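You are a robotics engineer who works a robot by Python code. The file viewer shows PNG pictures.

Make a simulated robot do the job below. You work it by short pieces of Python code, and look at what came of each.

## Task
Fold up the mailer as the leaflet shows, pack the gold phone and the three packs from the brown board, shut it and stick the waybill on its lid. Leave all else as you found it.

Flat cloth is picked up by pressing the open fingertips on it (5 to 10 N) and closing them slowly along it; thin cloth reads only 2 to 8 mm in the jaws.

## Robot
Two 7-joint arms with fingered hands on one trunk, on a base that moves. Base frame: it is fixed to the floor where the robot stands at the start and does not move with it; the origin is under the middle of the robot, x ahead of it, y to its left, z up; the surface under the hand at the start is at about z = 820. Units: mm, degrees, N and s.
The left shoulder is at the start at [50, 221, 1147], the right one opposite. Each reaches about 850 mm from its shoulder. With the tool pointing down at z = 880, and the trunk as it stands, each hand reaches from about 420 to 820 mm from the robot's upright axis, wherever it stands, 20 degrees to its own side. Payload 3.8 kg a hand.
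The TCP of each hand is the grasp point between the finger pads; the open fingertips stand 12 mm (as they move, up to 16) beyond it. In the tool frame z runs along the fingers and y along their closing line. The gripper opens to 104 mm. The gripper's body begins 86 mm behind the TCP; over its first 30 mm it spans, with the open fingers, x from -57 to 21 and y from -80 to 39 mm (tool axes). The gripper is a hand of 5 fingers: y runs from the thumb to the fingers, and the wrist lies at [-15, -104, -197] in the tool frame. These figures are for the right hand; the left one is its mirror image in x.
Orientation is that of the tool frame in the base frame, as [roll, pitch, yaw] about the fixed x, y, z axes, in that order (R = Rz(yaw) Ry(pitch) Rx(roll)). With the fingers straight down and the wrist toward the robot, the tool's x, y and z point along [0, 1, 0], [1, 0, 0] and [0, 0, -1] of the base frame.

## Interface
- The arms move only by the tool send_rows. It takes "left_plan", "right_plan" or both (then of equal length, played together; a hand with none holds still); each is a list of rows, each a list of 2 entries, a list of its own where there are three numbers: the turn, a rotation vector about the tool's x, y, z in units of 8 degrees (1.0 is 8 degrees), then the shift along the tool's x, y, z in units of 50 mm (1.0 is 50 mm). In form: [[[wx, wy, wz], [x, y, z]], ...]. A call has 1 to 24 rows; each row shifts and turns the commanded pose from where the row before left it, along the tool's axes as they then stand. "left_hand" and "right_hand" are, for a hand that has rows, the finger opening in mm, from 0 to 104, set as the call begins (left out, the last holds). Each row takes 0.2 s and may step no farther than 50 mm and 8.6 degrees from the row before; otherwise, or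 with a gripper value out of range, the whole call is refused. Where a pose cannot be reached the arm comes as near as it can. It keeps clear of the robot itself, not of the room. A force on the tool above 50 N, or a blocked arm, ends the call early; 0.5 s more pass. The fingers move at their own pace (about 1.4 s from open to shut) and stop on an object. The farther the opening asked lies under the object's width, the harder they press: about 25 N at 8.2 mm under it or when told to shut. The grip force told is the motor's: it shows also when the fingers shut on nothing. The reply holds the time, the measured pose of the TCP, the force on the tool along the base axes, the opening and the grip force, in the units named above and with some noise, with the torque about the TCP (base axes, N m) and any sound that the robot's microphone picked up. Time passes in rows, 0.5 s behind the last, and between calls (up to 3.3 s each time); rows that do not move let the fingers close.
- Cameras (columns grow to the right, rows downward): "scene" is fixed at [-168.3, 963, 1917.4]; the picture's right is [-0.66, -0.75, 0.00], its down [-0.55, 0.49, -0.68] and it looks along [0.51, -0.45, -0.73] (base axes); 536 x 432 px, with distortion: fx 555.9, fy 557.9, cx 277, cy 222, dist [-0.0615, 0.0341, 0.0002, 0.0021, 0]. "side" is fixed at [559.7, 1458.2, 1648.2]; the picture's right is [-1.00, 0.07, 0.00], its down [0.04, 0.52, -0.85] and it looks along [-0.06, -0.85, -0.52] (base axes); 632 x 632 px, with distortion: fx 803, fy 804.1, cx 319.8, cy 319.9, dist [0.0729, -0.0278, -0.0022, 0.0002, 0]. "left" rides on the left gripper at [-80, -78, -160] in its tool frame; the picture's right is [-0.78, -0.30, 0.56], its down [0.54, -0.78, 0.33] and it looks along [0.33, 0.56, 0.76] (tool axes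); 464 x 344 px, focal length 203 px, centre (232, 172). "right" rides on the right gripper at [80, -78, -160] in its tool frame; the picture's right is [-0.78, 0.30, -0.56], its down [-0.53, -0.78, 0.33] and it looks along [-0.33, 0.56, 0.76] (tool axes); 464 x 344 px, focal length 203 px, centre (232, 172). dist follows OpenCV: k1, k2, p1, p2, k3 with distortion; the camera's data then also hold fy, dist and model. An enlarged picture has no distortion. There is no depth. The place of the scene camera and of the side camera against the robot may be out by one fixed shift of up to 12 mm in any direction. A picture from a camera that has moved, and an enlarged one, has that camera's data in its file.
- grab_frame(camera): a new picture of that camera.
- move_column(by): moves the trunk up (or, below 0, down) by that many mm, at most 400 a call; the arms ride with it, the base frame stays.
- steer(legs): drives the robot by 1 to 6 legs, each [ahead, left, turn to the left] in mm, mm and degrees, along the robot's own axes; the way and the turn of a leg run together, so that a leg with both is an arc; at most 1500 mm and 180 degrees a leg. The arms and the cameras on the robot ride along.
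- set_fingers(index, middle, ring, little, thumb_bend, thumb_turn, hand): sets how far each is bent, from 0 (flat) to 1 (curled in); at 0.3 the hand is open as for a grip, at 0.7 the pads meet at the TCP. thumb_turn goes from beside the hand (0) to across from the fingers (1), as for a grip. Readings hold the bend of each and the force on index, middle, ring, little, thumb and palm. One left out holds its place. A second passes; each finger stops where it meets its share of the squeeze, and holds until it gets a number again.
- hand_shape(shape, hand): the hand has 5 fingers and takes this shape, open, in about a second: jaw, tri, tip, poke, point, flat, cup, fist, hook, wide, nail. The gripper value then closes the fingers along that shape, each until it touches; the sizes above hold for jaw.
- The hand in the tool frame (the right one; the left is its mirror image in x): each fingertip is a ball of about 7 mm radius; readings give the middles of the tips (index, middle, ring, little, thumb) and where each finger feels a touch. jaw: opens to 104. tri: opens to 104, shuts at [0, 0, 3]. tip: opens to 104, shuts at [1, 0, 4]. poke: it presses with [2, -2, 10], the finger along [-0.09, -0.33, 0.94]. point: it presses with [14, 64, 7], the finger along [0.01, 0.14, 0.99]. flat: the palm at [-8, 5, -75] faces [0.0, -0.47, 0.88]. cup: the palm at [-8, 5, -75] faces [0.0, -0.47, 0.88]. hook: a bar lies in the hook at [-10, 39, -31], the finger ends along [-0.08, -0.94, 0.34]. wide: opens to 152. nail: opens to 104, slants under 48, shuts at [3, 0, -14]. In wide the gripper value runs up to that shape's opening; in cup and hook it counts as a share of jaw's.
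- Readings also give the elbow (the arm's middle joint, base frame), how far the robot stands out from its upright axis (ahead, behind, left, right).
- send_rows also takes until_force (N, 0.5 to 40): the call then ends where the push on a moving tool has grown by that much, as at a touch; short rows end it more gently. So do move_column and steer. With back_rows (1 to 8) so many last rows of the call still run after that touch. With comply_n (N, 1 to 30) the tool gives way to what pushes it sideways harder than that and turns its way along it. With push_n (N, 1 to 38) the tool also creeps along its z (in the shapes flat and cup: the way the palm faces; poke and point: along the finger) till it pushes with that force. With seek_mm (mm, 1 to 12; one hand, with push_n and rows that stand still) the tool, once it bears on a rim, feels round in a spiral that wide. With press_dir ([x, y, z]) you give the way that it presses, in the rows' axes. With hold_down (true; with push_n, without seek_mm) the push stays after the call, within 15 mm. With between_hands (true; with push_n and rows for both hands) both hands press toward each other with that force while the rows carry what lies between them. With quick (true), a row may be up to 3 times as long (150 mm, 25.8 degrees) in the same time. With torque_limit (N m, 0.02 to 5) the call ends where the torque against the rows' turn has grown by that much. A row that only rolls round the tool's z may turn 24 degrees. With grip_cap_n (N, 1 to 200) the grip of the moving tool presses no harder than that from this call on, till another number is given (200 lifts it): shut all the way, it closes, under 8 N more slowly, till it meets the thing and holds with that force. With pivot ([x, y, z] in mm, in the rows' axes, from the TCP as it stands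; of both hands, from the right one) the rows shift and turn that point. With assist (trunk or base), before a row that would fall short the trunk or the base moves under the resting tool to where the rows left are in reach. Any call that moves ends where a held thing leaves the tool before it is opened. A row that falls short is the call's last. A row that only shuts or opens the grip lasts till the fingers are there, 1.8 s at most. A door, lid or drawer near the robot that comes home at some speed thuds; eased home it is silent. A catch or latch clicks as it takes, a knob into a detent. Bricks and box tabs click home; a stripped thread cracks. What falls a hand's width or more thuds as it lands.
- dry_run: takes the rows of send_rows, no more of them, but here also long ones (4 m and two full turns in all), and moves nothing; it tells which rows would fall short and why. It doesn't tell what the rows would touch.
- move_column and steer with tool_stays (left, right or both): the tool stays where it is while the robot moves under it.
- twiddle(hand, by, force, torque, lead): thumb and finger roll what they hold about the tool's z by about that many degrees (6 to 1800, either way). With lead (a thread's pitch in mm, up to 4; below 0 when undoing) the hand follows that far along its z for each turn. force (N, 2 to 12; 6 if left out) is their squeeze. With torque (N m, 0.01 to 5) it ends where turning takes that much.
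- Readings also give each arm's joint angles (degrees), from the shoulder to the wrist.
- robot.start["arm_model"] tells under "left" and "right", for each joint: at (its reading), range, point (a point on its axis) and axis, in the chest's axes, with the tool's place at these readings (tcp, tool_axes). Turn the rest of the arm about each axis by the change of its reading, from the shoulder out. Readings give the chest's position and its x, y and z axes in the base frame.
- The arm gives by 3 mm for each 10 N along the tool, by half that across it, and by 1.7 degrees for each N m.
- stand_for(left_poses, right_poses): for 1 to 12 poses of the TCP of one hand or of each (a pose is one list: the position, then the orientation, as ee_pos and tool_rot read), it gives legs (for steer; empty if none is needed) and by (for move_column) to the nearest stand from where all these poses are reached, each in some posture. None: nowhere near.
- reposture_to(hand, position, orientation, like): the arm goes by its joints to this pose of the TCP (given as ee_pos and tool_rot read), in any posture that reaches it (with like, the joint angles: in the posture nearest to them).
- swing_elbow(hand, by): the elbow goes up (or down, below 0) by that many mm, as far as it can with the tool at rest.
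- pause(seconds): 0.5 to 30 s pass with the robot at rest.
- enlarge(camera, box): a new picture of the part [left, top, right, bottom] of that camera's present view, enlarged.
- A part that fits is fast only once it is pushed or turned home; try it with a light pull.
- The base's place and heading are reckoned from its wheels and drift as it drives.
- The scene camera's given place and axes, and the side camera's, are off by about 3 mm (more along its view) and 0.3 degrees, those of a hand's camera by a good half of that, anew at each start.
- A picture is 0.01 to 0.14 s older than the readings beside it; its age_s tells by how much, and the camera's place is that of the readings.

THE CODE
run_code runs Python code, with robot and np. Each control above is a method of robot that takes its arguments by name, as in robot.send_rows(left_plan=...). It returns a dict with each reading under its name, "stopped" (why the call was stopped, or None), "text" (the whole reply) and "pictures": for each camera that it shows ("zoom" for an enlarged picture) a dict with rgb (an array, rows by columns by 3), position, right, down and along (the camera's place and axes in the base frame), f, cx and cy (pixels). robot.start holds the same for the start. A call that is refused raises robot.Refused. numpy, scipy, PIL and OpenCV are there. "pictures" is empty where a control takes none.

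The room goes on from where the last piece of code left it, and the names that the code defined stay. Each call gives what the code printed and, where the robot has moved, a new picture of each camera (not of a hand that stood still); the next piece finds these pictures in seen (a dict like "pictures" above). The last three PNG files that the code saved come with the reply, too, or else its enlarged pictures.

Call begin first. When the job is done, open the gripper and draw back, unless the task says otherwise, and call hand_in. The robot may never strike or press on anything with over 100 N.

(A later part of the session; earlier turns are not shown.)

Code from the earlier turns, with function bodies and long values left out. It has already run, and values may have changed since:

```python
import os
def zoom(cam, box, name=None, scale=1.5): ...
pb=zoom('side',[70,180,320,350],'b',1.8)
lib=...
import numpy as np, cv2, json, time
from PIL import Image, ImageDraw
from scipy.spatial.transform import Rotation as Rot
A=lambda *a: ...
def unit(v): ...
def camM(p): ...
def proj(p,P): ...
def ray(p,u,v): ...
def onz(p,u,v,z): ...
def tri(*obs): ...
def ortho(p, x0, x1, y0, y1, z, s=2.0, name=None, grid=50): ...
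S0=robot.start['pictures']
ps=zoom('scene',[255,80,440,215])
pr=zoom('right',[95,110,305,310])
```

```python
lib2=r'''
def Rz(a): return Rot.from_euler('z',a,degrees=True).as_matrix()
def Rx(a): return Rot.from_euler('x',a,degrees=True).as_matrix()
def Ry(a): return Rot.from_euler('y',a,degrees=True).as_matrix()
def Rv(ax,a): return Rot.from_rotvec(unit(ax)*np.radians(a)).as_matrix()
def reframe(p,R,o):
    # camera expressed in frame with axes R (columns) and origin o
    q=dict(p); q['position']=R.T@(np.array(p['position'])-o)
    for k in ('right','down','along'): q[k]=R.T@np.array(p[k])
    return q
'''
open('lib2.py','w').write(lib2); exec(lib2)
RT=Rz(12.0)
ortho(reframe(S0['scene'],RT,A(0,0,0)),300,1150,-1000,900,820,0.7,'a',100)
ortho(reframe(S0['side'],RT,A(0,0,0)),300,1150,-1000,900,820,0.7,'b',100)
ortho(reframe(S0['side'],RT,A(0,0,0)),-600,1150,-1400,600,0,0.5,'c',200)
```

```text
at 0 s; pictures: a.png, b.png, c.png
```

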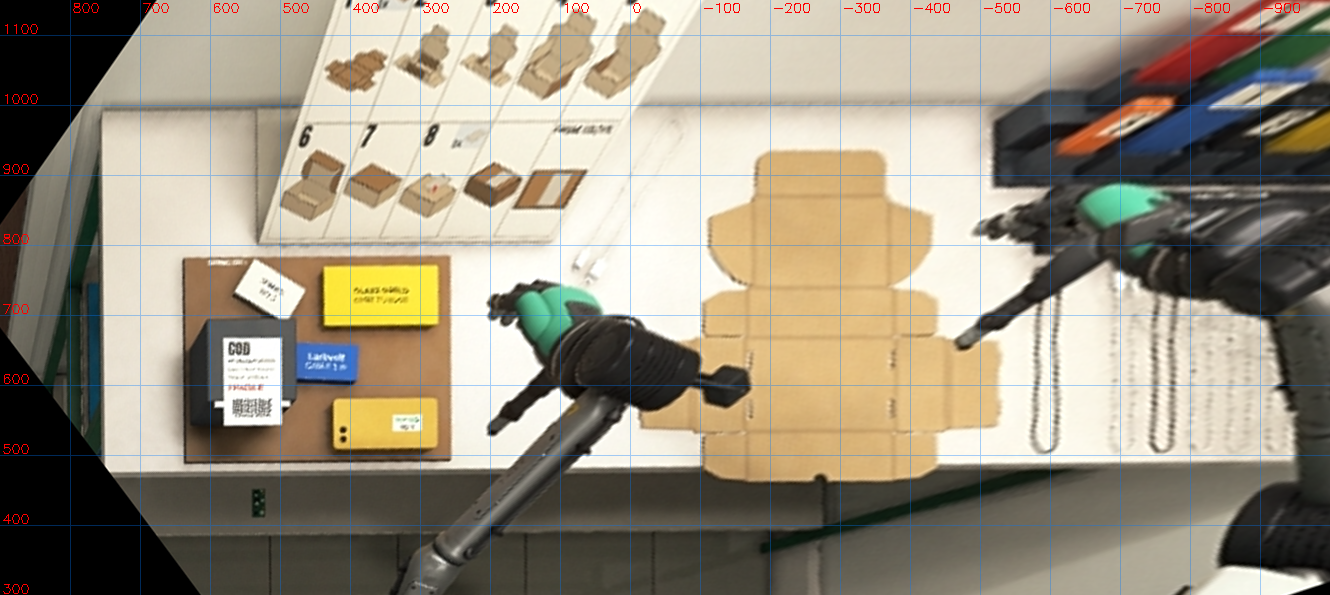

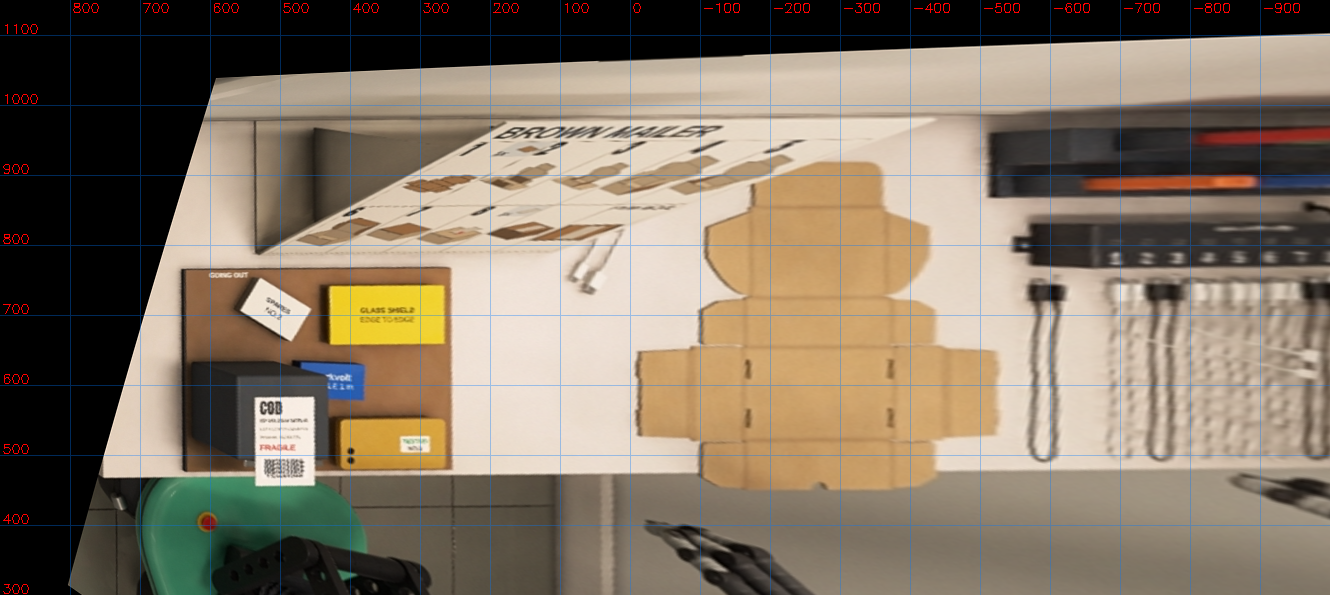

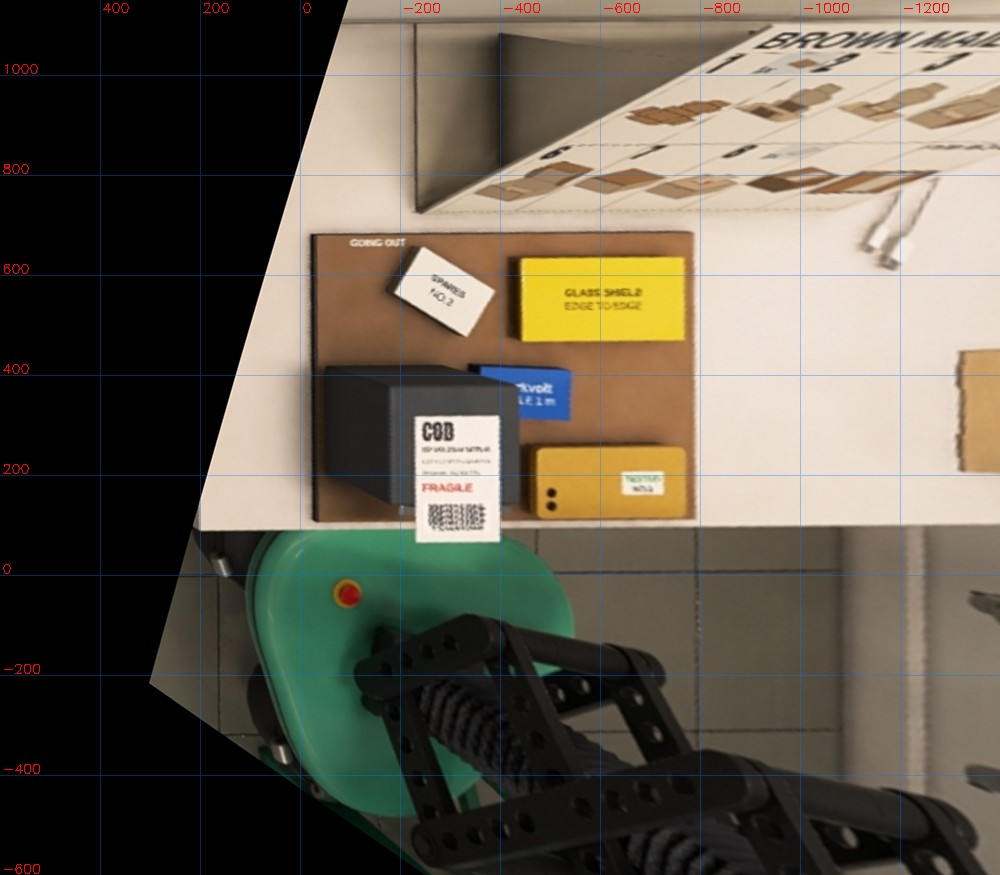

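```python
lib3=r'''
RT=Rz(12.3); O3=np.zeros(3)
G={'st':None,'cmd':{}, 'log':[]}
def upd(r):
    if 'left_ee_pos' in r or 'right_ee_pos' in r:
        st=dict(G['st'] or {}); st.update({k:v for k,v in r.items() if k!='pictures'}); G['st']=st
    return r
def meas(h):
    st=G['st']; return RT.T@np.array(st[h+'_ee_pos'],float), RT.T@Rot.from_euler('xyz',st[h+'_tool_rot'],degrees=True).as_matrix()
def sync(h=None):
    for k in ([h] if h else ['left','right']): G['cmd'][k]=meas(k)
def cmd(h): p,R=G['cmd'][h]; return p.copy(),R.copy()
def force(h): return RT.T@np.array(G['st'][h+'_ft_force'],float)
def tips(h):
    p,R=meas(h); return p+np.array(G['st'][h+'_fingertips'])@R.T
def ang(R1,R2): return np.degrees(Rot.from_matrix(R1.T@R2).magnitude())
def rep(hs=('left','right'),tp=False):
    st=G['st']
    if isinstance(hs,str): hs=[hs]
    for h in hs:
        p,R=meas(h); c,Rc=cmd(h)
        print(h,'p',p,'err',p-c,'%.1fdeg'%ang(R,Rc),'F',force(h),'gap',st.get(h+'_finger_gap'),'gf',st.get(h+'_gripper_force'),'ff',st.get(h+'_finger forces'))
        if tp: print('   tips',tips(h).round(1).tolist()); print('   q',st[h+'_joint angles'],'elbow',RT.T@np.array(st[h+'_elbow']))
def torow(a,b):
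    (p,R),(q,S)=a,b
    return [list(np.degrees(Rot.from_matrix(R.T@S).as_rotvec())/8), list(R.T@(q-p)/50)]
def lerp(a,b,t):
    (p,R),(q,S)=a,b
    return p+(q-p)*t, R@Rot.from_rotvec(Rot.from_matrix(R.T@S).as_rotvec()*t).as_matrix()
def dense(way,step=25,astep=6):
    hs=list(way); cur={h:cmd(h) for h in hs}; out={h:[] for h in hs}
    n=max(len(way[h]) for h in hs)
    for i in range(n):
        tg={}
        for h in hs:
            w=way[h][min(i,len(way[h])-1)]
            tg[h]=(np.array(w[0],float) if w[0] is not None else cur[h][0], w[1] if w[1] is not None else cur[h][1])
        m=max(max(1,int(np.ceil(np.linalg.norm(tg[h][0]-cur[h][0])/step-1e-6)),int(np.ceil(ang(tg[h][1],cur[h][1])/astep-1e-6))) for h in hs)
        for h in hs:
            out[h]+=[lerp(cur[h],tg[h],(k+1)/m) for k in range(m)]; cur[h]=tg[h]
    return out
def aslist(w): return [w] if isinstance(w,tuple) else list(w)
def go(left=None,right=None,step=25,astep=6,lg=None,rg=None,quiet=False,hold=0,**kw):
    way={h:aslist(w) for h,w in (('left',left),('right',right)) if w is not None}
    D=dense(way,step,astep); hs=list(way)
    for h in hs: D[h]+= [D[h][-1]]*hold
    n=len(D[hs[0]]); r=None
    nc=int(np.ceil(n/24)); sz=int(np.ceil(n/nc))
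    for i in range(0,n,sz):
        args=dict(kw)
        for h in hs:
            seq=[cmd(h)]+D[h][i:i+sz]
            args[h+'_plan']=[torow(seq[k],seq[k+1]) for k in range(len(seq)-1)]
        if lg is not None and i==0: args['left_hand']=lg
        if rg is not None and i==0: args['right_hand']=rg
        r=upd(robot.send_rows(**args)); G['r']=r
        extra=[l for l in r['text'].split('\n') if l and not (l.split(':')[0] in KNOWN)]
        if extra: print('  >>',' | '.join(extra))
        if r['stopped']:
            print('STOPPED',r['stopped'])
            for h in hs: sync(h)
            break
        for h in hs:
            G['cmd'][h]=D[h][min(i+sz,n)-1]
            if kw.get('push_n') or kw.get('comply_n'): sync(h)
    if not quiet: rep(hs)
    return r
def dry(left=None,right=None,step=45,astep=8):
    way={h:aslist(w) for h,w in (('left',left),('right',right)) if w is not None}
    args={}
    for h in way:
        cur=cmd(h); rows=[]
        for w in way[h]:
            t=(np.array(w[0],float) if w[0] is not None else cur[0], w[1] if w[1] is not None else cur[1]); rows.append(torow(cur,t)); cur=t
        args[h+'_plan']=rows
    r=robot.dry_run(**args); return r['text']
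def topose(p,R): return list(RT@np.array(p,float)), list(Rot.from_matrix(RT@R).as_euler('xyz',degrees=True))
def repost(h,p,R,like=None):
    a,b=topose(p,R); kw={} if like is None else {'like':list(like)}
    r=upd(robot.reposture_to(hand=h,position=a,orientation=b,**kw)); sync(h); 
    if r['stopped']: print('STOPPED',r['stopped'])
    rep(h,True); return r
def call(name,**kw):
    r=upd(getattr(robot,name)(**kw)); G['r']=r
    extra=[l for l in r['text'].split('\n') if l and not (l.split(':')[0] in KNOWN)]
    if extra: print('  >>',' | '.join(extra))
    if r['stopped']: print('STOPPED',r['stopped'])
    return r
RD=np.array([[0,1,0],[1,0,0],[0,0,-1.]]).T   # fingers down, wrist toward robot
CAL={}
def TC(p,name=None):
    q=reframe(p,RT,O3)
    if name in CAL:
        Rc,t=CAL[name]
        q['position']=q['position']+t
        for k in ('right','down','along'): q[k]=Rc@q[k]
    return q
def snap(cam): 
    r=robot.grab_frame(camera=cam); return TC(r['pictures'][cam],cam)
def zm(cam,box,name=None,scale=1.5):
    r=robot.enlarge(camera=cam, box=[int(round(b)) for b in box]); p=TC(r['pictures']['zoom'],cam)
    if name:
        im=Image.fromarray(p['rgb']); im.resize((int(im.width*scale),int(im.height*scale)),Image.LANCZOS).save(name+'.png')
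    return p
def look(cam,P,rad,name=None,scale=1.5):
    p=snap(cam); c=proj(p,A(*P)); d=(A(*P)-p['position'])@p['along']; r=max(12,p['f']*rad/d)
    H,W=p['rgb'].shape[:2]; ry=r*H/W
    b=[c[0]-r,c[1]-ry,c[0]+r,c[1]+ry]
    b=[max(0,b[0]),max(0,b[1]),min(W,b[2]),min(H,b[3])]
    return zm(cam,b,name,scale)
'''
KNOWN=set(robot.start.keys())
open('lib3.py','w').write(lib3); exec(lib3)
upd(robot.start); sync(); rep(tp=True)
r=call('steer',legs=[[0,0,12.3],[20,-272,0]]); sync(); rep(tp=True); print(r['text'])
```

```text
left p [ 478.3  356.3 1079.6] err [0. 0. 0.] 0.0deg F [-0.1  0.   0.1] gap 103.8 gf 0.1 ff [0.0, 0.1, 0.0, 0.1, 0.0, 0.0]
   tips [[534.0, 338.5, 1076.9], [538.5, 354.8, 1075.3], [542.6, 371.6, 1080.1], [542.9, 386.1, 1098.5], [420.7, 368.6, 1077.1]]
   q [13.2, 59.6, 41.5, 119.7, 69.9, -106.9, 8.2] elbow [ 185.6  454.7 1017.2]
right p [ 546.3 -103.9 1122.6] err [0. 0. 0.] 0.0deg F [0.5 0.2 0.5] gap 103.7 gf 0.0 ff [0.0, 0.0, 0.0, 0.1, 0.1, 0.1]
   tips [[603.6, -109.9, 1119.5], [601.8, -127.5, 1118.6], [598.4, -143.4, 1122.6], [592.7, -158.0, 1142.4], [489.0, -91.6, 1120.7]]
   q [105.5, 17.0, -70.2, 87.4, -118.9, 97.8, -116.7] elbow [ 265.  -344.5 1195.6]
  >> stops so far: 1 | stopped in leg 2: the robot was blocked (the scanner: something stands in the base's way); the commanded pose is now the measured one
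STOPPED stopped in leg 2: the robot was blocked (the scanner: something stands in the base's way); the commanded pose is now the measured one
left p [ 400.5  308.8 1079.6] err [0. 0. 0.] 0.0deg F [ 0.3 -0.2 -0.9] gap 103.8 gf 0.0 ff [0.1, 0.1, 0.0, 0.0, 0.0, 0.1]
   tips [[458.7, 303.3, 1076.9], [459.7, 320.2, 1075.3], [460.0, 337.5, 1080.1], [457.3, 351.7, 1098.5], [341.6, 308.6, 1077.1]]
   q [13.2, 59.6, 41.4, 119.7, 69.9, -106.9, 8.2] elbow [  92.4  338.2 1021. ]
right p [ 567.3 -125.7 1123.5] err [0. 0. 0.] 0.0deg F [-1.1  0.3  0. ] gap 103.7 gf 0.0 ff [0.0, 0.0, 0.1, 0.0, 0.0, 0.0]
   tips [[624.6, -119.2, 1120.4], [626.7, -136.8, 1119.5], [626.7, -153.0, 1123.5], [624.4, -168.5, 1143.3], [508.7, -126.2, 1121.6]]
   q [105.5, 17.0, -70.2, 87.3, -118.9, 97.8, -116.7] elbow [ 349.  -422.5 1195.7]
time_s: 6.7
left_ee_pos: [325.5, 387.0, 1079.6]
left_tool_rot: [180.0, 0.0, 102.4]
left_ft_force: [0.3, -0.1, -0.9]
left_moment: [-0.02, 0.0, 0.02]
left_finger_gap: 103.8
left_gripper_force: 0.0
left_shape: jaw
left_bend: [0.3, 0.3, 0.3, 0.3, 0.3, 0.97]
left_finger forces: [0.1, 0.1, 0.0, 0.0, 0.0, 0.1]
left_fingertips: [[-5.6, 58.2, 2.7], [11.3, 59.2, 4.3], [28.6, 59.6, -0.5], [42.8, 56.9, -18.9], [-0.1, -58.9, 2.5]]
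left_joint angles: [13.2, 59.6, 41.4, 119.7, 69.9, -106.9, 8.2]
left_elbow: [18.2, 350.1, 1021.0]
right_ee_pos: [581.1, -2.0, 1123.5]
right_tool_rot: [180.0, 0.0, 102.5]
right_ft_force: [-1.1, 0.1, 0.0]
right_moment: [0.0, 0.0, -0.01]
right_finger_gap: 103.7
right_gripper_force: 0.0
right_shape: jaw
right_bend: [0.3, 0.3, 0.3, 0.3, 0.3, 0.97]
right_finger forces: [0.0, 0.0, 0.1, 0.0, 0.0, 0.0]
right_fingertips: [[6.3, 57.3, 3.1], [-11.3, 59.3, 4.0], [-27.5, 59.3, 0.0], [-43.0, 56.9, -19.8], [-0.2, -58.6, 1.9]]
right_joint angles: [105.5, 17.0, -70.2, 87.3, -118.9, 97.8, -116.7]
right_elbow: [431.0, -338.5, 1195.7]
trunk travel left (down, up): [-225.0, 231.0]
robot x, y, heading: [46.6, -132.9, 12.5]
stands out: [633.0, 342.0, 550.0, 352.0]
chest position: [52.5, -136.8, 1152.6]
chest axes: [[0.9665, 0.2146, -0.1411], [-0.2167, 0.9762, -0.0001], [0.1377, 0.0307, 0.99]]
stops so far: 1
stopped in leg 2: the robot was blocked (the scanner: something stands in the base's way); the commanded pose is now the measured one
at 7 s; pictures: scene, right, left, side
```

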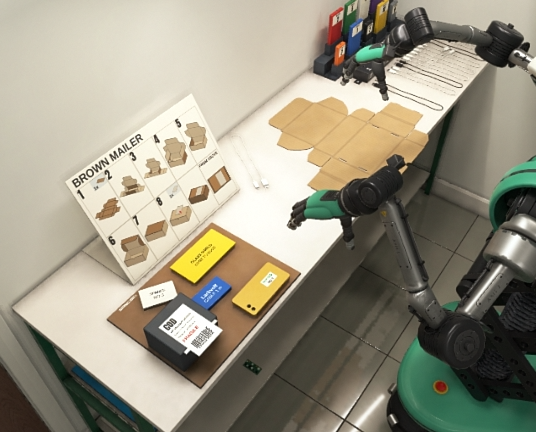

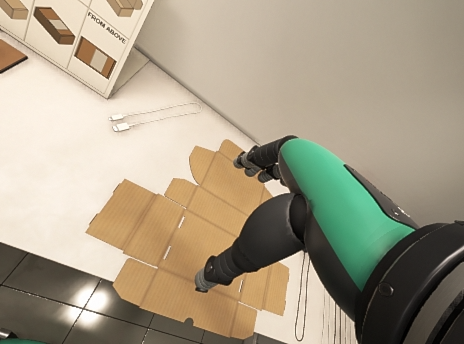

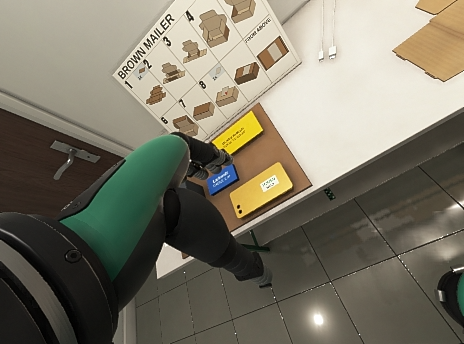

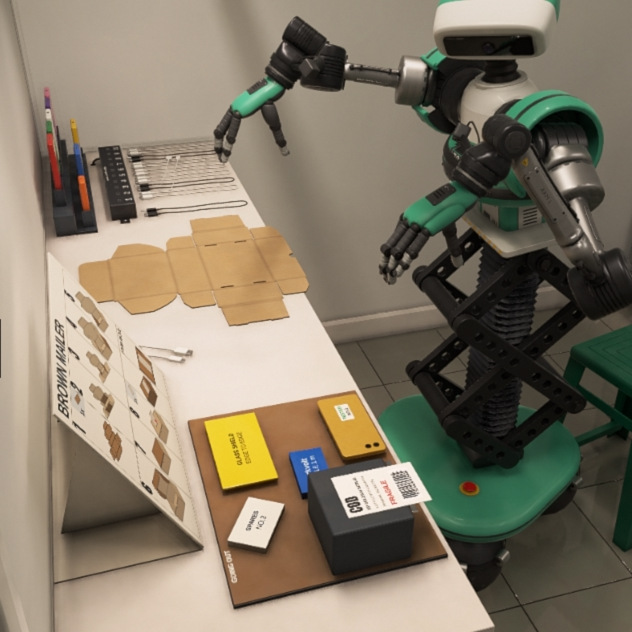

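```python
p=zm('side',[370,300,632,600],'a',1.5)
ortho(TC(seen['side']),-600,600,-1150,300,0,0.7,'b',100)
print(RT.T@A(46.6,-132.9,0))
```

```text
[  17.2 -139.8    0. ]
at 7 s; pictures: a.png, b.png
```

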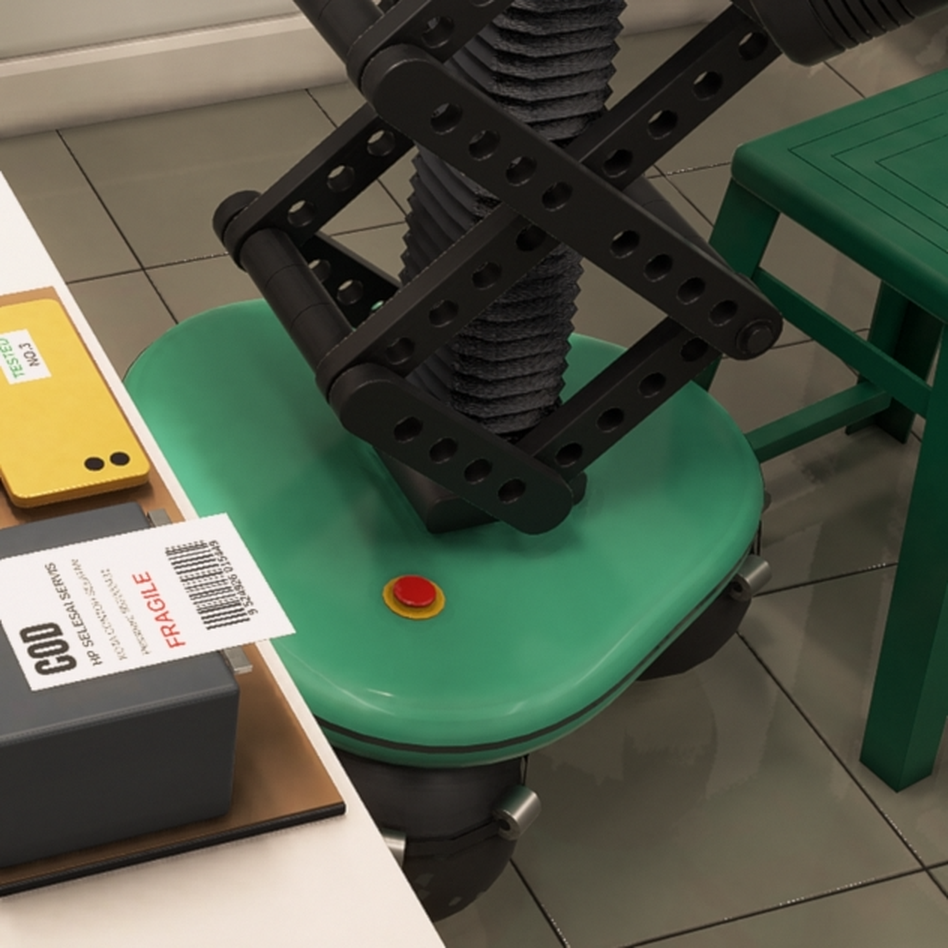

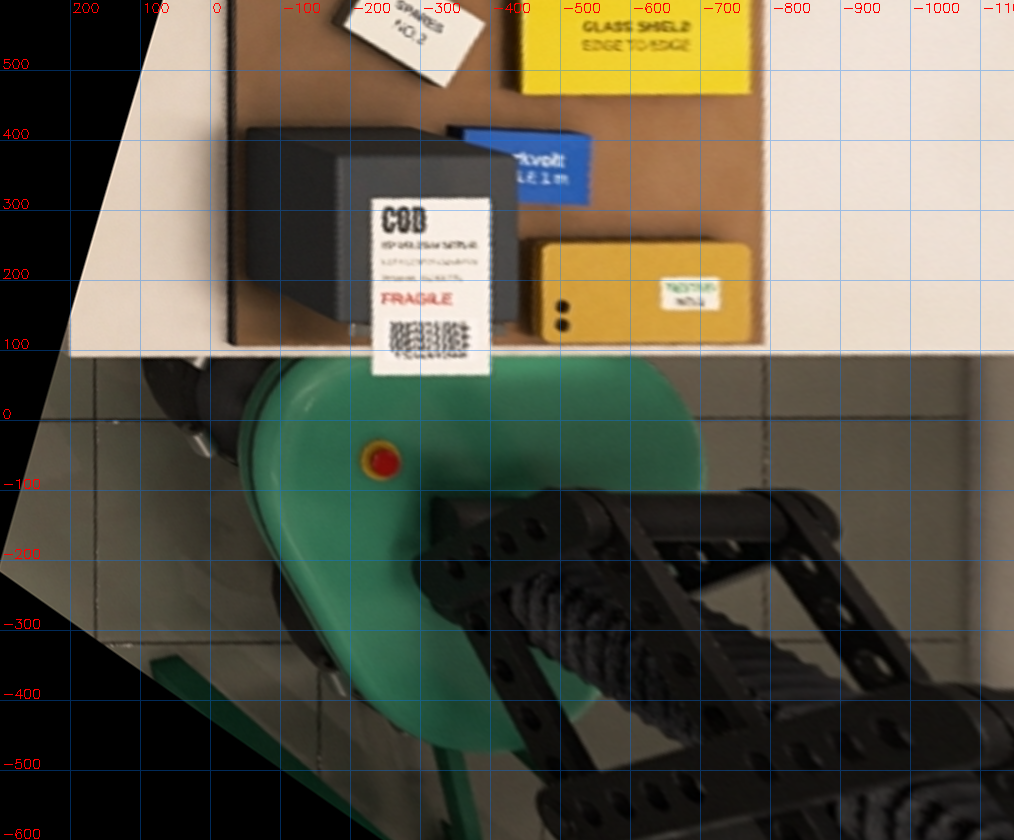

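```python
r=call('steer',legs=[[35,0,0],[0,-132,0]]); sync(); rep(); print(r['robot x, y, heading'], RT.T@A(*r['robot x, y, heading'][:2],0), r['stands out'])
```

```text
>> stops so far: 2 | stopped in leg 2: the robot was blocked (the scanner: something stands in the base's way); the commanded pose is now the measured one
STOPPED stopped in leg 2: the robot was blocked (the scanner: something stands in the base's way); the commanded pose is now the measured one
left p [ 435.6  212.9 1080.2] err [0. 0. 0.] 0.0deg F [ 0.5 -0.  -0.5] gap 103.8 gf 0.1 ff [0.0, 0.0, 0.1, 0.0, 0.0, 0.0]
right p [ 601.6 -221.  1123.2] err [0. 0. 0.] 0.0deg F [ 0.2 -0.4  0. ] gap 103.7 gf 0.0 ff [0.1, 0.0, 0.0, 0.1, 0.0, 0.0]
[95.8, -220.9, 12.5] [  46.5 -236.2    0. ] [633.0, 367.0, 550.0, 357.0]
at 12 s; pictures: scene, right, left, side
```

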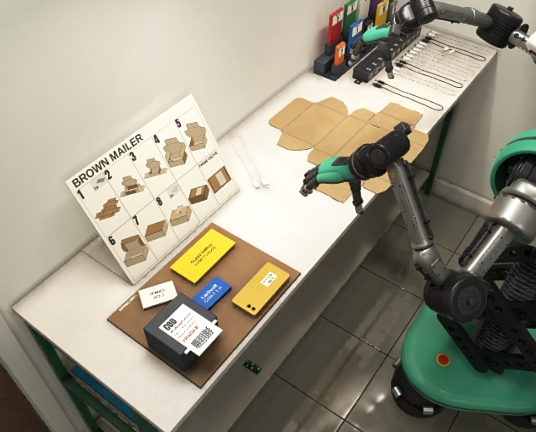

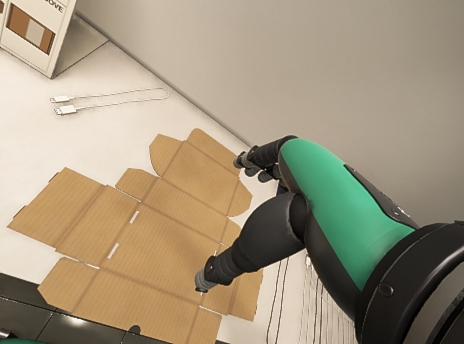

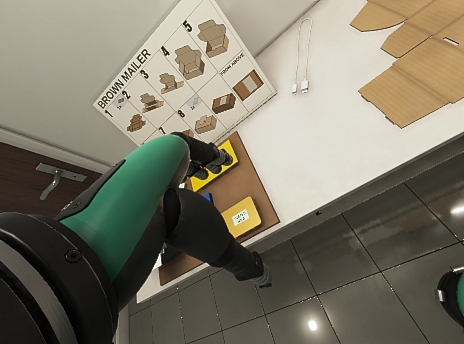

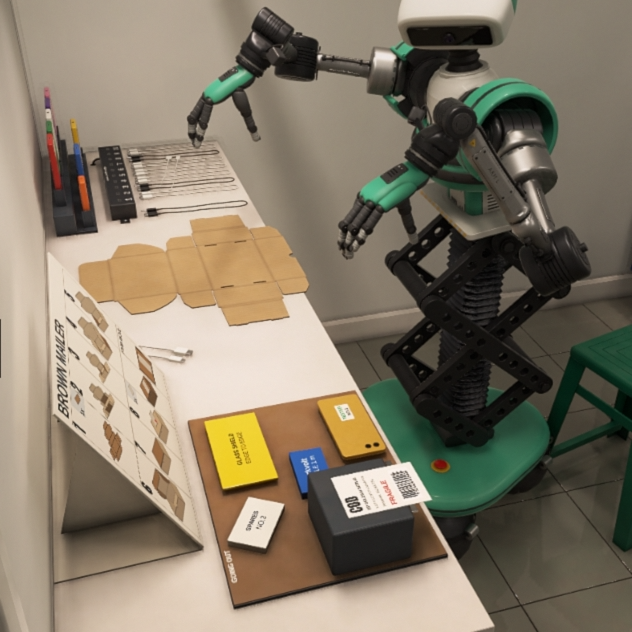

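```python
lib4=r'''
from scipy.optimize import least_squares
AM=robot.start['arm_model']
def chest():
    st=G['st']; C=np.array(st['chest axes'],float).T; u,s,vt=np.linalg.svd(C); C=u@vt
    return RT.T@np.array(st['chest position'],float), RT.T@C
def fk(h,q,full=False,ch=None):
    m=AM[h]; R=np.eye(3); t=np.zeros(3); pts=[]
    for i in range(7):
        a=np.array(m['axis'][i]); c=np.array(m['point'][i]); pts.append(R@c+t)
        Ri=Rot.from_rotvec(a/np.linalg.norm(a)*np.radians(q[i]-m['at'][i])).as_matrix()
        t=R@(c-Ri@c)+t; R=R@Ri
    p=R@np.array(m['tcp'])+t; Rt=R@np.array(m['tool_axes']).T
    cp,C=ch or chest()
    if full: return cp+C@p, C@Rt, np.array([cp+C@x for x in pts])
    return cp+C@p, C@Rt
def ik(h,p,R,q0,w=0.02,ch=None,marg=3):
    ch=ch or chest(); rg=np.array(AM[h]['range']); q0=np.clip(np.array(q0,float),rg[:,0]+marg+.1,rg[:,1]-marg-.1)
    def f(q):
        a,B=fk(h,q,ch=ch); u,s,vt=np.linalg.svd(B)
        return np.r_[a-p,np.degrees(Rot.from_matrix(R.T@u@vt).as_rotvec())*3,w*(q-q0)]
    s=least_squares(f,q0,bounds=(rg[:,0]+marg,rg[:,1]-marg),max_nfev=40)
    return s.x, np.linalg.norm(s.fun[:6])
def iks(h,p,R,n=14,ch=None,show=True):
    rg=np.array(AM[h]['range']); rs=np.random.RandomState(0); out=[]
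    for k in range(n):
        q0=rg.mean(1)+(rs.rand(7)-.5)*0.7*(rg[:,1]-rg[:,0])
        q,e=ik(h,np.array(p,float),R,q0,ch=ch)
        if e<2:
            el=fk(h,q,True,ch)[2][3]; m=np.min(np.minimum(q-rg[:,0],rg[:,1]-q)); out.append((m,q,el))
    out.sort(key=lambda x:-x[0])
    if show:
        for m,q,el in out: print('  marg %.0f'%m,q.round(0),'elbow',el.round(0))
    return out
def qn(h): return np.array(G['st'][h+'_joint angles'])
'''
open('lib4.py','w').write(lib4); exec(lib4)
for h in ('left','right'):
    p,R=fk(h,qn(h)); print(p,meas(h)[0],ang(R,meas(h)[1]))
print(chest())
print('L'); iks('left',A(590,-190,900),RD)
print('R'); iks('right',A(590,-350,900),RD)
go(left=(A(560,-20,980),RD))
```

```text
[ 435.2  214.2 1080.5] [ 435.6  212.9 1080.2] 0.12190915918216884
[ 602.1 -219.4 1123.7] [ 601.6 -221.  1123.2] 0.05731242610897476
(array([  57.3, -237.1, 1152.6]), array([[ 1. , -0. ,  0.1],
       [ 0. ,  1. ,  0. ],
       [-0.1, -0. ,  1. ]]))
L
  marg 34 [  95.   34.  -95.  105. -130.   74. -102.] elbow [ 353.  124. 1131.]
  marg 19 [ 49.  17. -42. 105.  15. -96.  44.] elbow [298.  49. 945.]
  marg 17 [ 45.  13. -38. 105.  10. -98.  40.] elbow [289.  31. 932.]
  marg 17 [ 36.  -4. -24. 105.  -7. -98.  22.] elbow [254. -47. 902.]
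  marg 17 [ 43.  10. -35. 105.   7. -98.  36.] elbow [283.  18. 924.]
  marg 10 [  59.   25.  -54.  105. -154.   92. -125.] elbow [319.  87. 988.]
  marg 3 [ 30. -20. -14. 105. -23. -94.   7.] elbow [ 223. -122.  905.]
  marg 3 [ 30. -20. -14. 105. -23. -94.   7.] elbow [ 223. -122.  905.]
  marg 3 [ 30. -20. -14. 105. -23. -94.   7.] elbow [ 223. -122.  905.]
R
  marg 31 [  86.   46.  -84.  111. -133.   75. -111.] elbow [ 317. -648. 1102.]
  marg 21 [ 44.  26. -35. 111.  20. -94.  40.] elbow [ 277. -568.  943.]
  marg 20 [ 43.  24. -33. 111.  19. -95.  38.] elbow [ 275. -561.  937.]
  marg 19 [ 42.  22. -32. 111.  17. -96.  37.] elbow [ 273. -555.  932.]
  marg 17 [ 33.   2. -16. 111.  -2. -98.  16.] elbow [ 245. -459.  893.]
  marg 16 [  57.   37.  -51.  111. -148.   88. -127.] elbow [ 296. -616.  999.]
  marg 3 [ 29. -20.  -4. 111. -20. -94.  -3.] elbow [ 221. -356.  901.]
  marg 3 [ -54.  144.   49.  111. -118.   51.  -92.] elbow [ 327. -611. 1248.]
  marg 3 [ 29. -20.  -4. 111. -20. -94.  -3.] elbow [ 221. -356.  901.]
  marg 3 [ 29. -20.  -4. 111. -20. -94.  -3.] elbow [ 221. -356.  901.]
  >> left joints allow a turn about the tool's z of: [200.0, -130.0] | stops so far: 2
left p [559.7 -18.8 981.3] err [-0.3  1.2  1.3] 0.1deg F [0.2 0.5 0.6] gap 103.8 gf 0.1 ff [0.0, 0.0, 0.1, 0.0, 0.0, 0.1]
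at 15 s; pictures: scene, left, side
```

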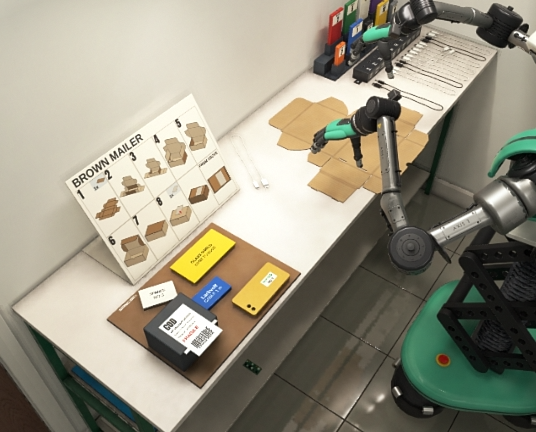

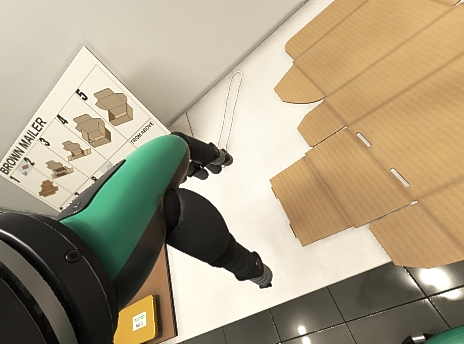

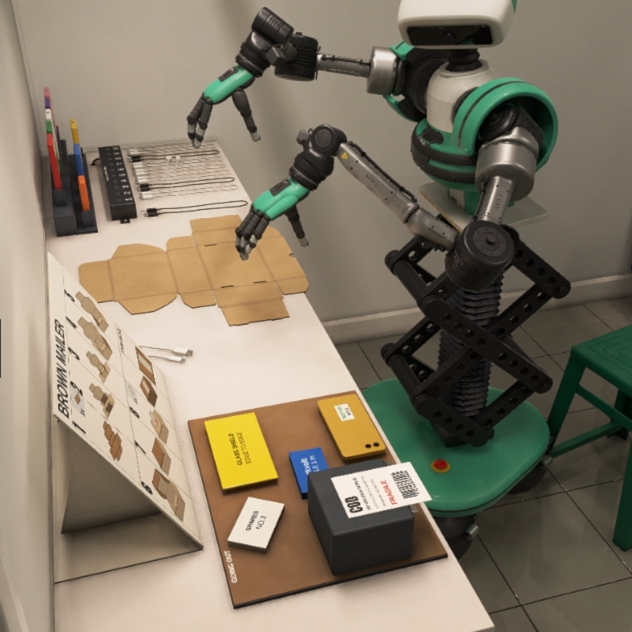

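```python
KNOWN|={'stops so far',"left joints allow a turn about the tool's z of","right joints allow a turn about the tool's z of"}
L1=zm('left',[255,70,464,280],'a',2.4)
L1b=zm('left',[262,165,330,250],'b',2.4)
L1c=zm('left',[340,115,430,215],'c',2.4)
```

```text
at 15 s; pictures: a.png, b.png, c.png
```

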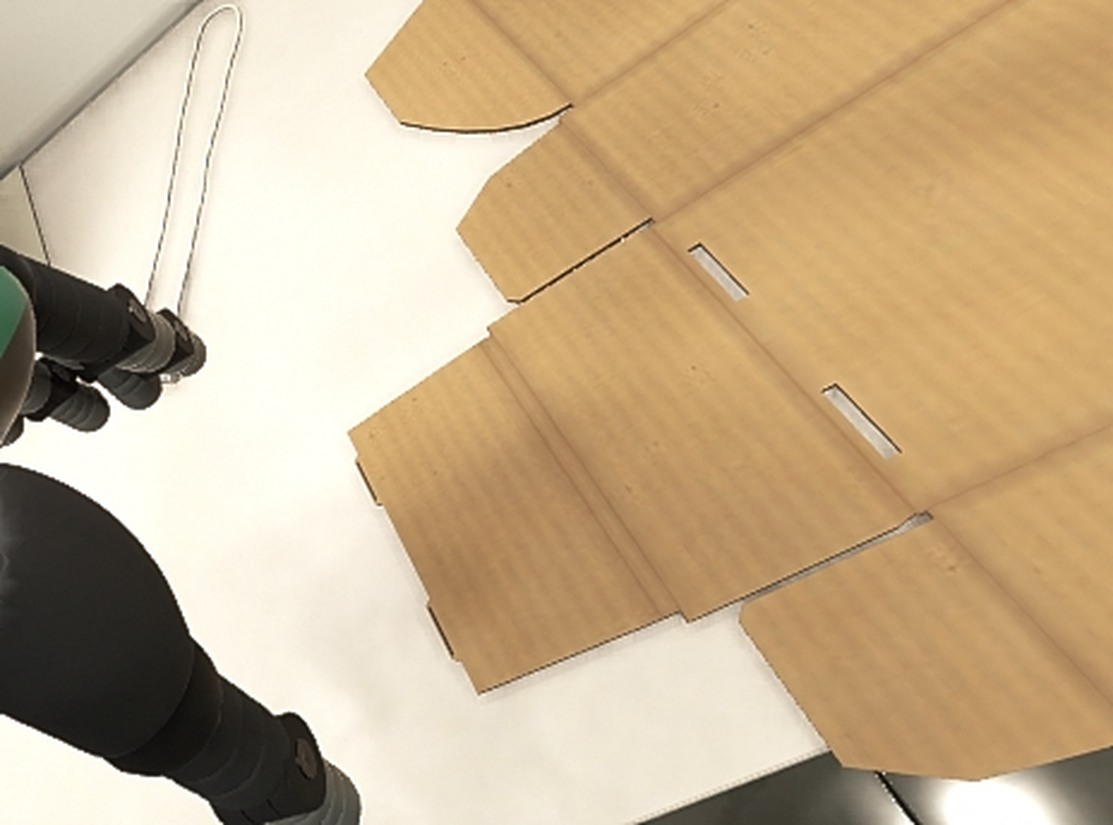

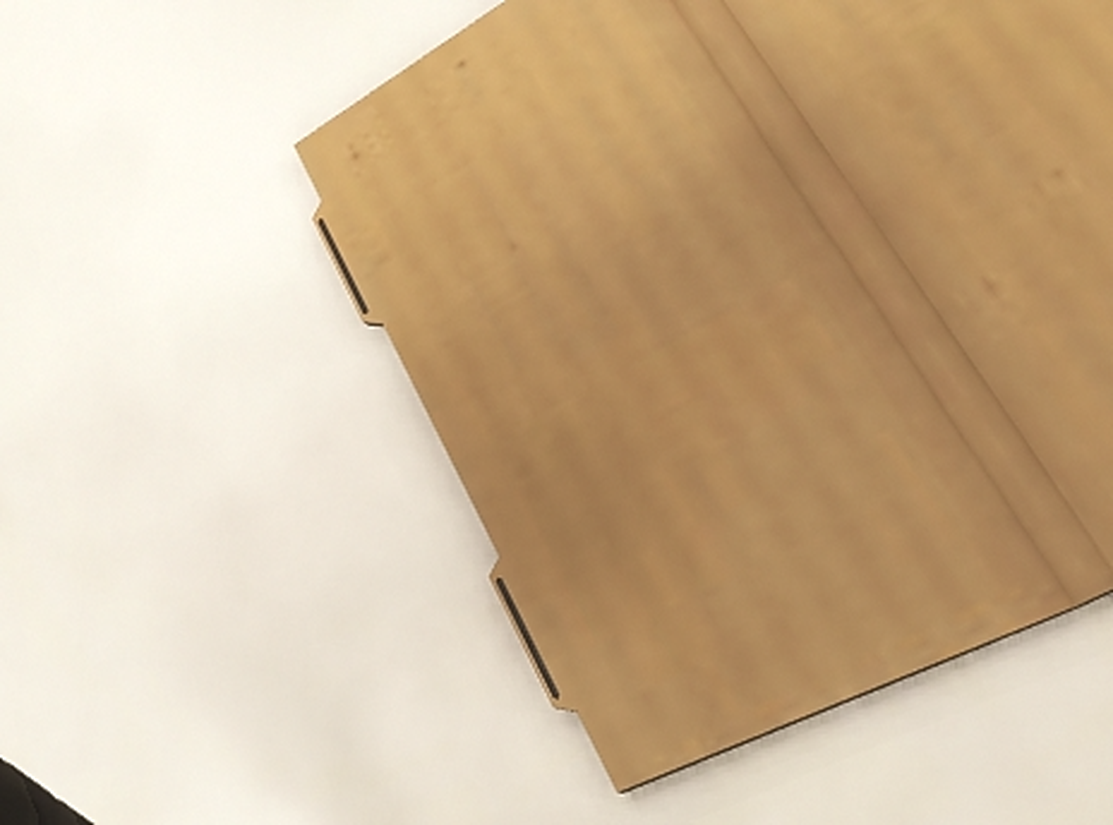

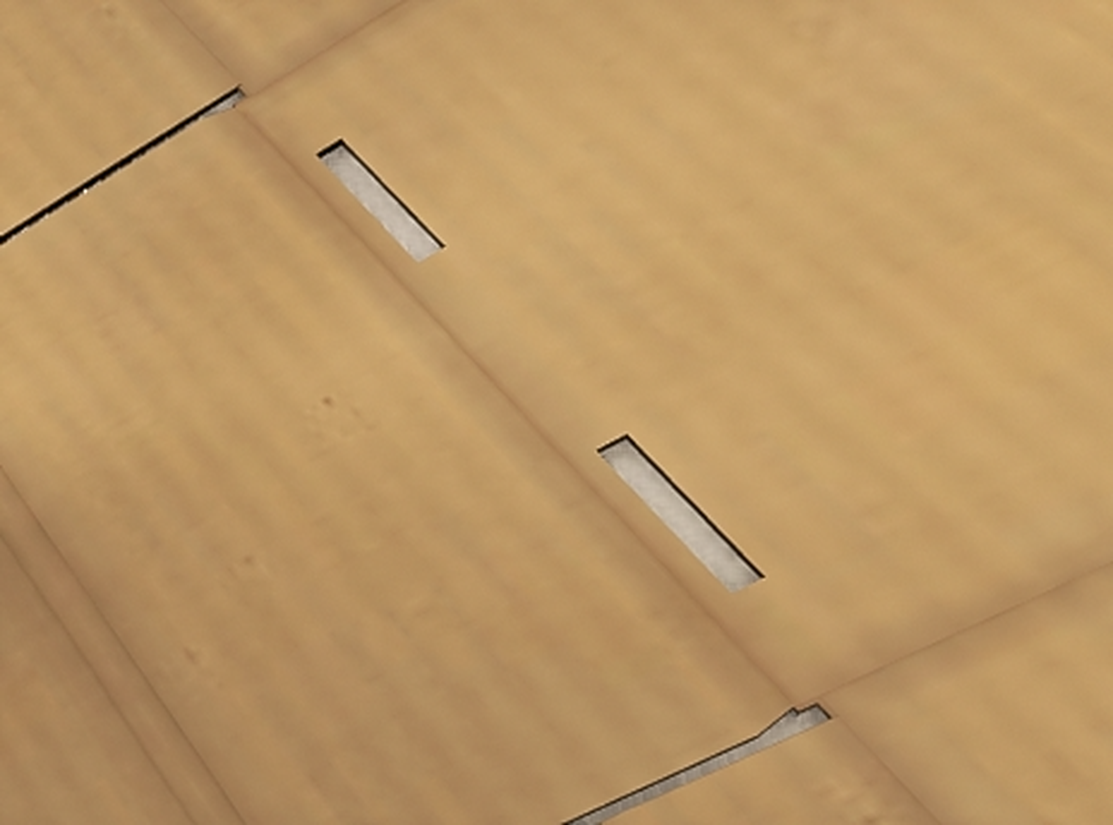

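```python
go(left=(A(640,-120,960),RD))
L2=look('left',(640,-130,821),150,'a',2.4)
go(left=(A(560,40,900),RD))
L3=look('left',(620,-90,821),110,'b',2.4)
```

```text
left p [ 639.1 -121.7  961.8] err [-0.9 -1.7  1.8] 0.4deg F [0.7 0.1 0.4] gap 103.8 gf 0.1 ff [0.1, 0.0, 0.0, 0.1, 0.1, 0.1]
left p [559.4  40.5 899.3] err [-0.6  0.5 -0.7] 0.2deg F [ 0.4 -0.1  0.8] gap 103.8 gf 0.2 ff [0.1, 0.1, 0.1, 0.0, 0.0, 0.0]
at 19 s; pictures: scene, left, side, a.png, b.png
```

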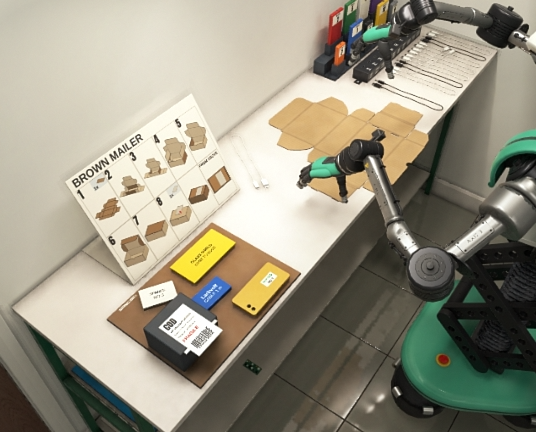

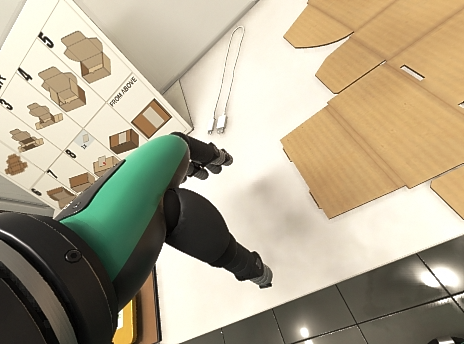

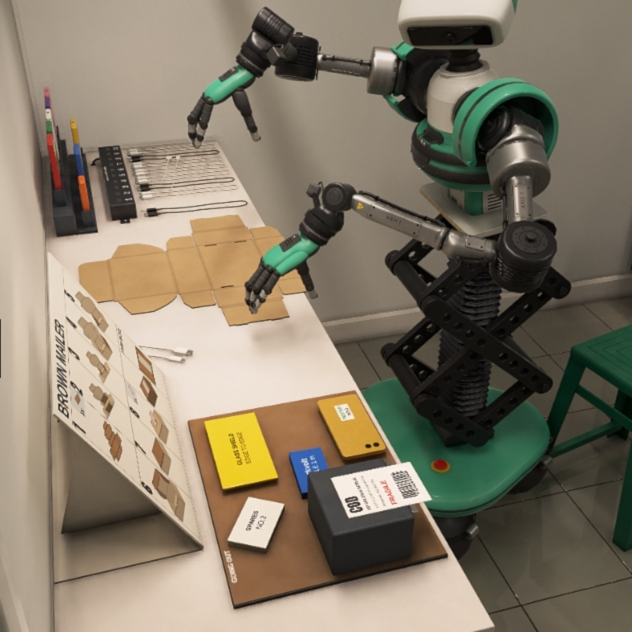

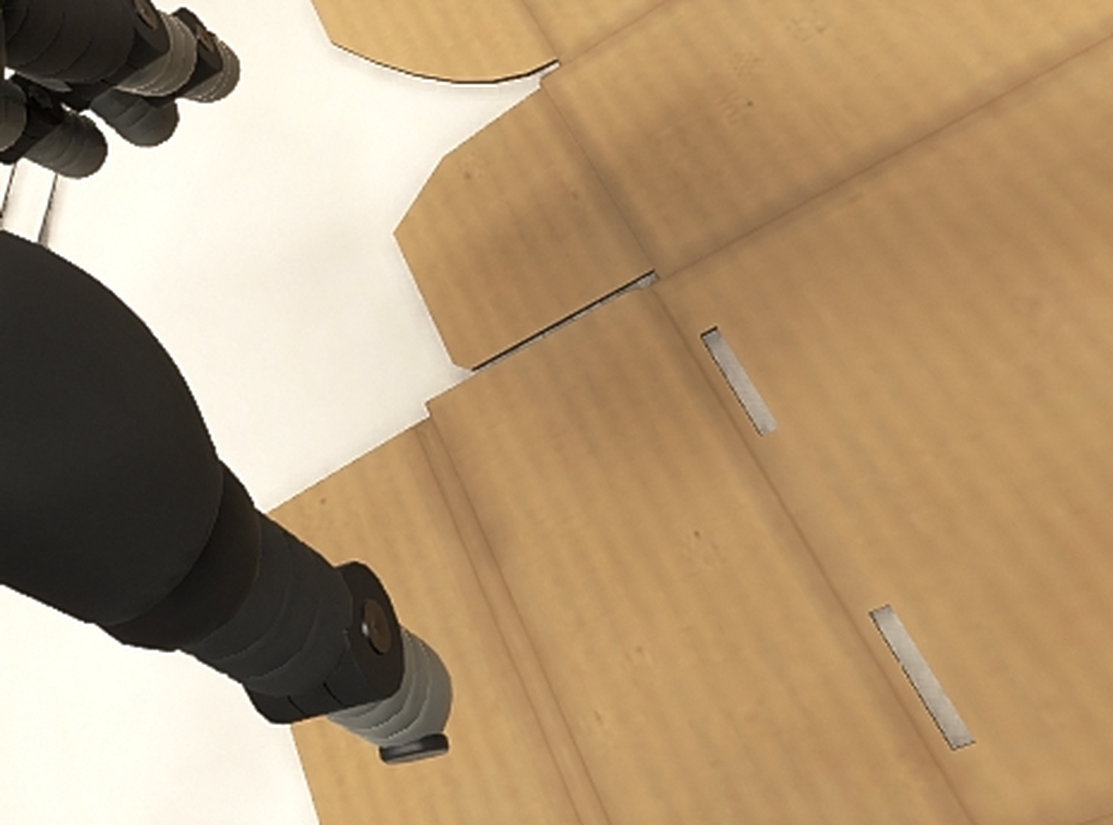

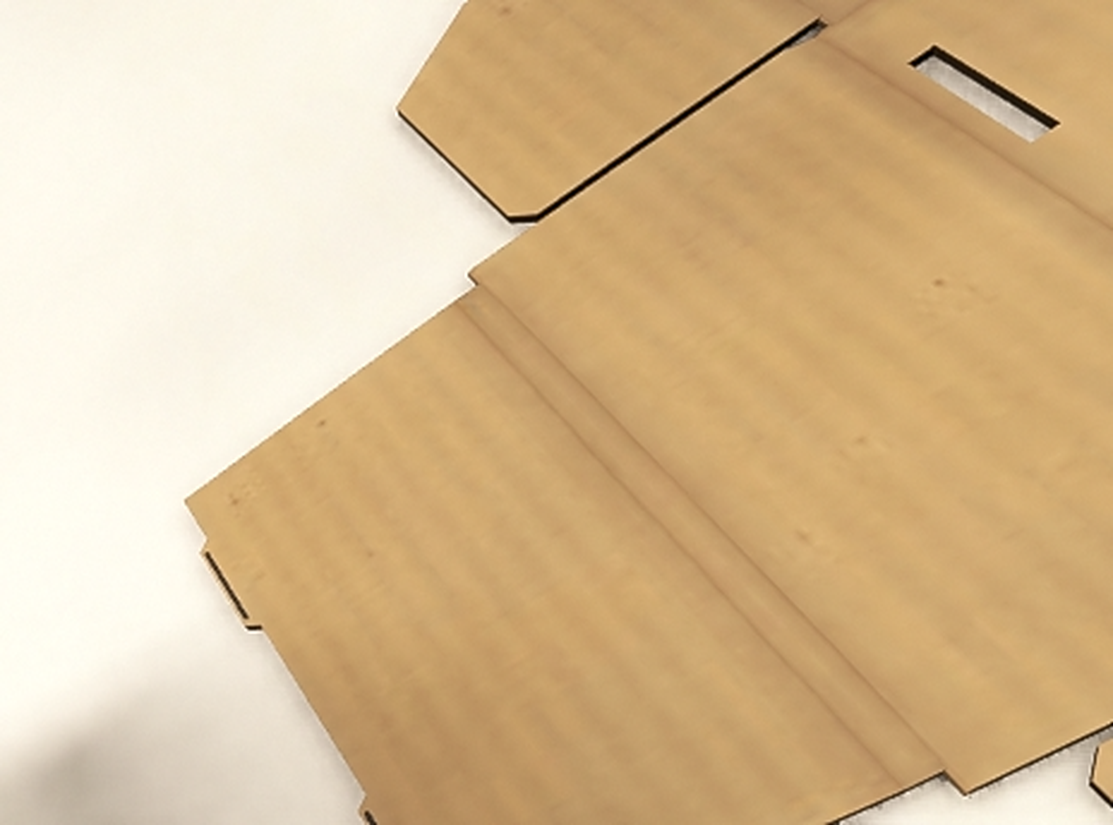

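```python
def T3(*obs,s=2.4):
    X,e=tri(*[(p,(u+.5)/s-.5,(v+.5)/s-.5) for p,u,v in obs]); print(X,e); return X
T3((L1,700,244),(L2,716,326),(L3,935,46))
T3((L1,747,294),(L2,776,429),(L3,1059,124))
T3((L1,457,229),(L2,394,234),(L3,398,109))
T3((L1,488,329),(L2,426,403),(L3,469,273))
T3((L1,694,368),(L2,697,534),(L3,938,283))
T3((L1,348,433),(L3,184,500))
T3((L1,688,621),(L3,966,792))
r=call('hand_shape',shape='nail',hand='left'); rep('left',True); print(r['left_fingertips'], r['left_bend'])
go(left=(A(580,90,870),RD),lg=40); print(G['st']['left_fingertips'], G['st']['left_bend'])
look('side',(580,90,900),110,'a',1.6);look('scene',(580,90,900),110,'b',2);
```

```text
[ 642.  -176.   821.6] [1.2, 0.9, 0.4]
[ 613.9 -175.4  823.1] [1.5, 1.1, 0.4]
[ 711.9 -108.2  821.6] [1.2, 0.9, 0.3]
[660.2 -95.4 821.1] [1.1, 1.0, 0.5]
[ 600.1 -146.6  822.2] [1.1, 1.1, 0.2]
[650.1 -21.1 826.6] [0.4, 0.4]
[524.6 -95.3 825.9] [0.5, 0.5]
left p [559.7  40.  899.2] err [-0.3 -0.  -0.8] 0.3deg F [-0.1  0.2 -0.7] gap 103.0 gf 0.0 ff [0.0, 0.0, 0.1, 0.0, 0.0, 0.0]
   tips [[616.7, 39.0, 896.8], [555.6, 48.5, 943.7], [552.8, 64.8, 951.8], [550.5, 76.9, 956.3], [500.8, 39.6, 896.7]]
   q [36.8, 62.6, -28.8, 118.6, 46.6, -74.6, 40.0] elbow [ 189.6  237.3 1031.3]
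[[-1.3, 57.0, 2.4], [8.6, -4.0, -44.5], [24.9, -6.7, -52.6], [37.1, -9.0, -57.0], [-0.1, -58.9, 2.5]] [0.31, 0.92, 0.93, 0.93, 0.3, 0.97]
left p [579.9  90.1 870.9] err [-0.1  0.1  0.9] 0.3deg F [-0.1  0.5 -0.2] gap 43.3 gf 0.0 ff [0.1, 0.0, 0.0, 0.0, 0.0, 0.0]
[[-0.3, 28.4, -14.0], [7.6, -2.3, -46.6], [25.1, -8.0, -55.4], [36.0, -9.3, -61.8], [-1.0, -29.9, -13.7]] [0.62, 0.93, 0.95, 0.96, 0.4, 1.0]
at 21 s; pictures: scene, left, side, a.png, b.png
```

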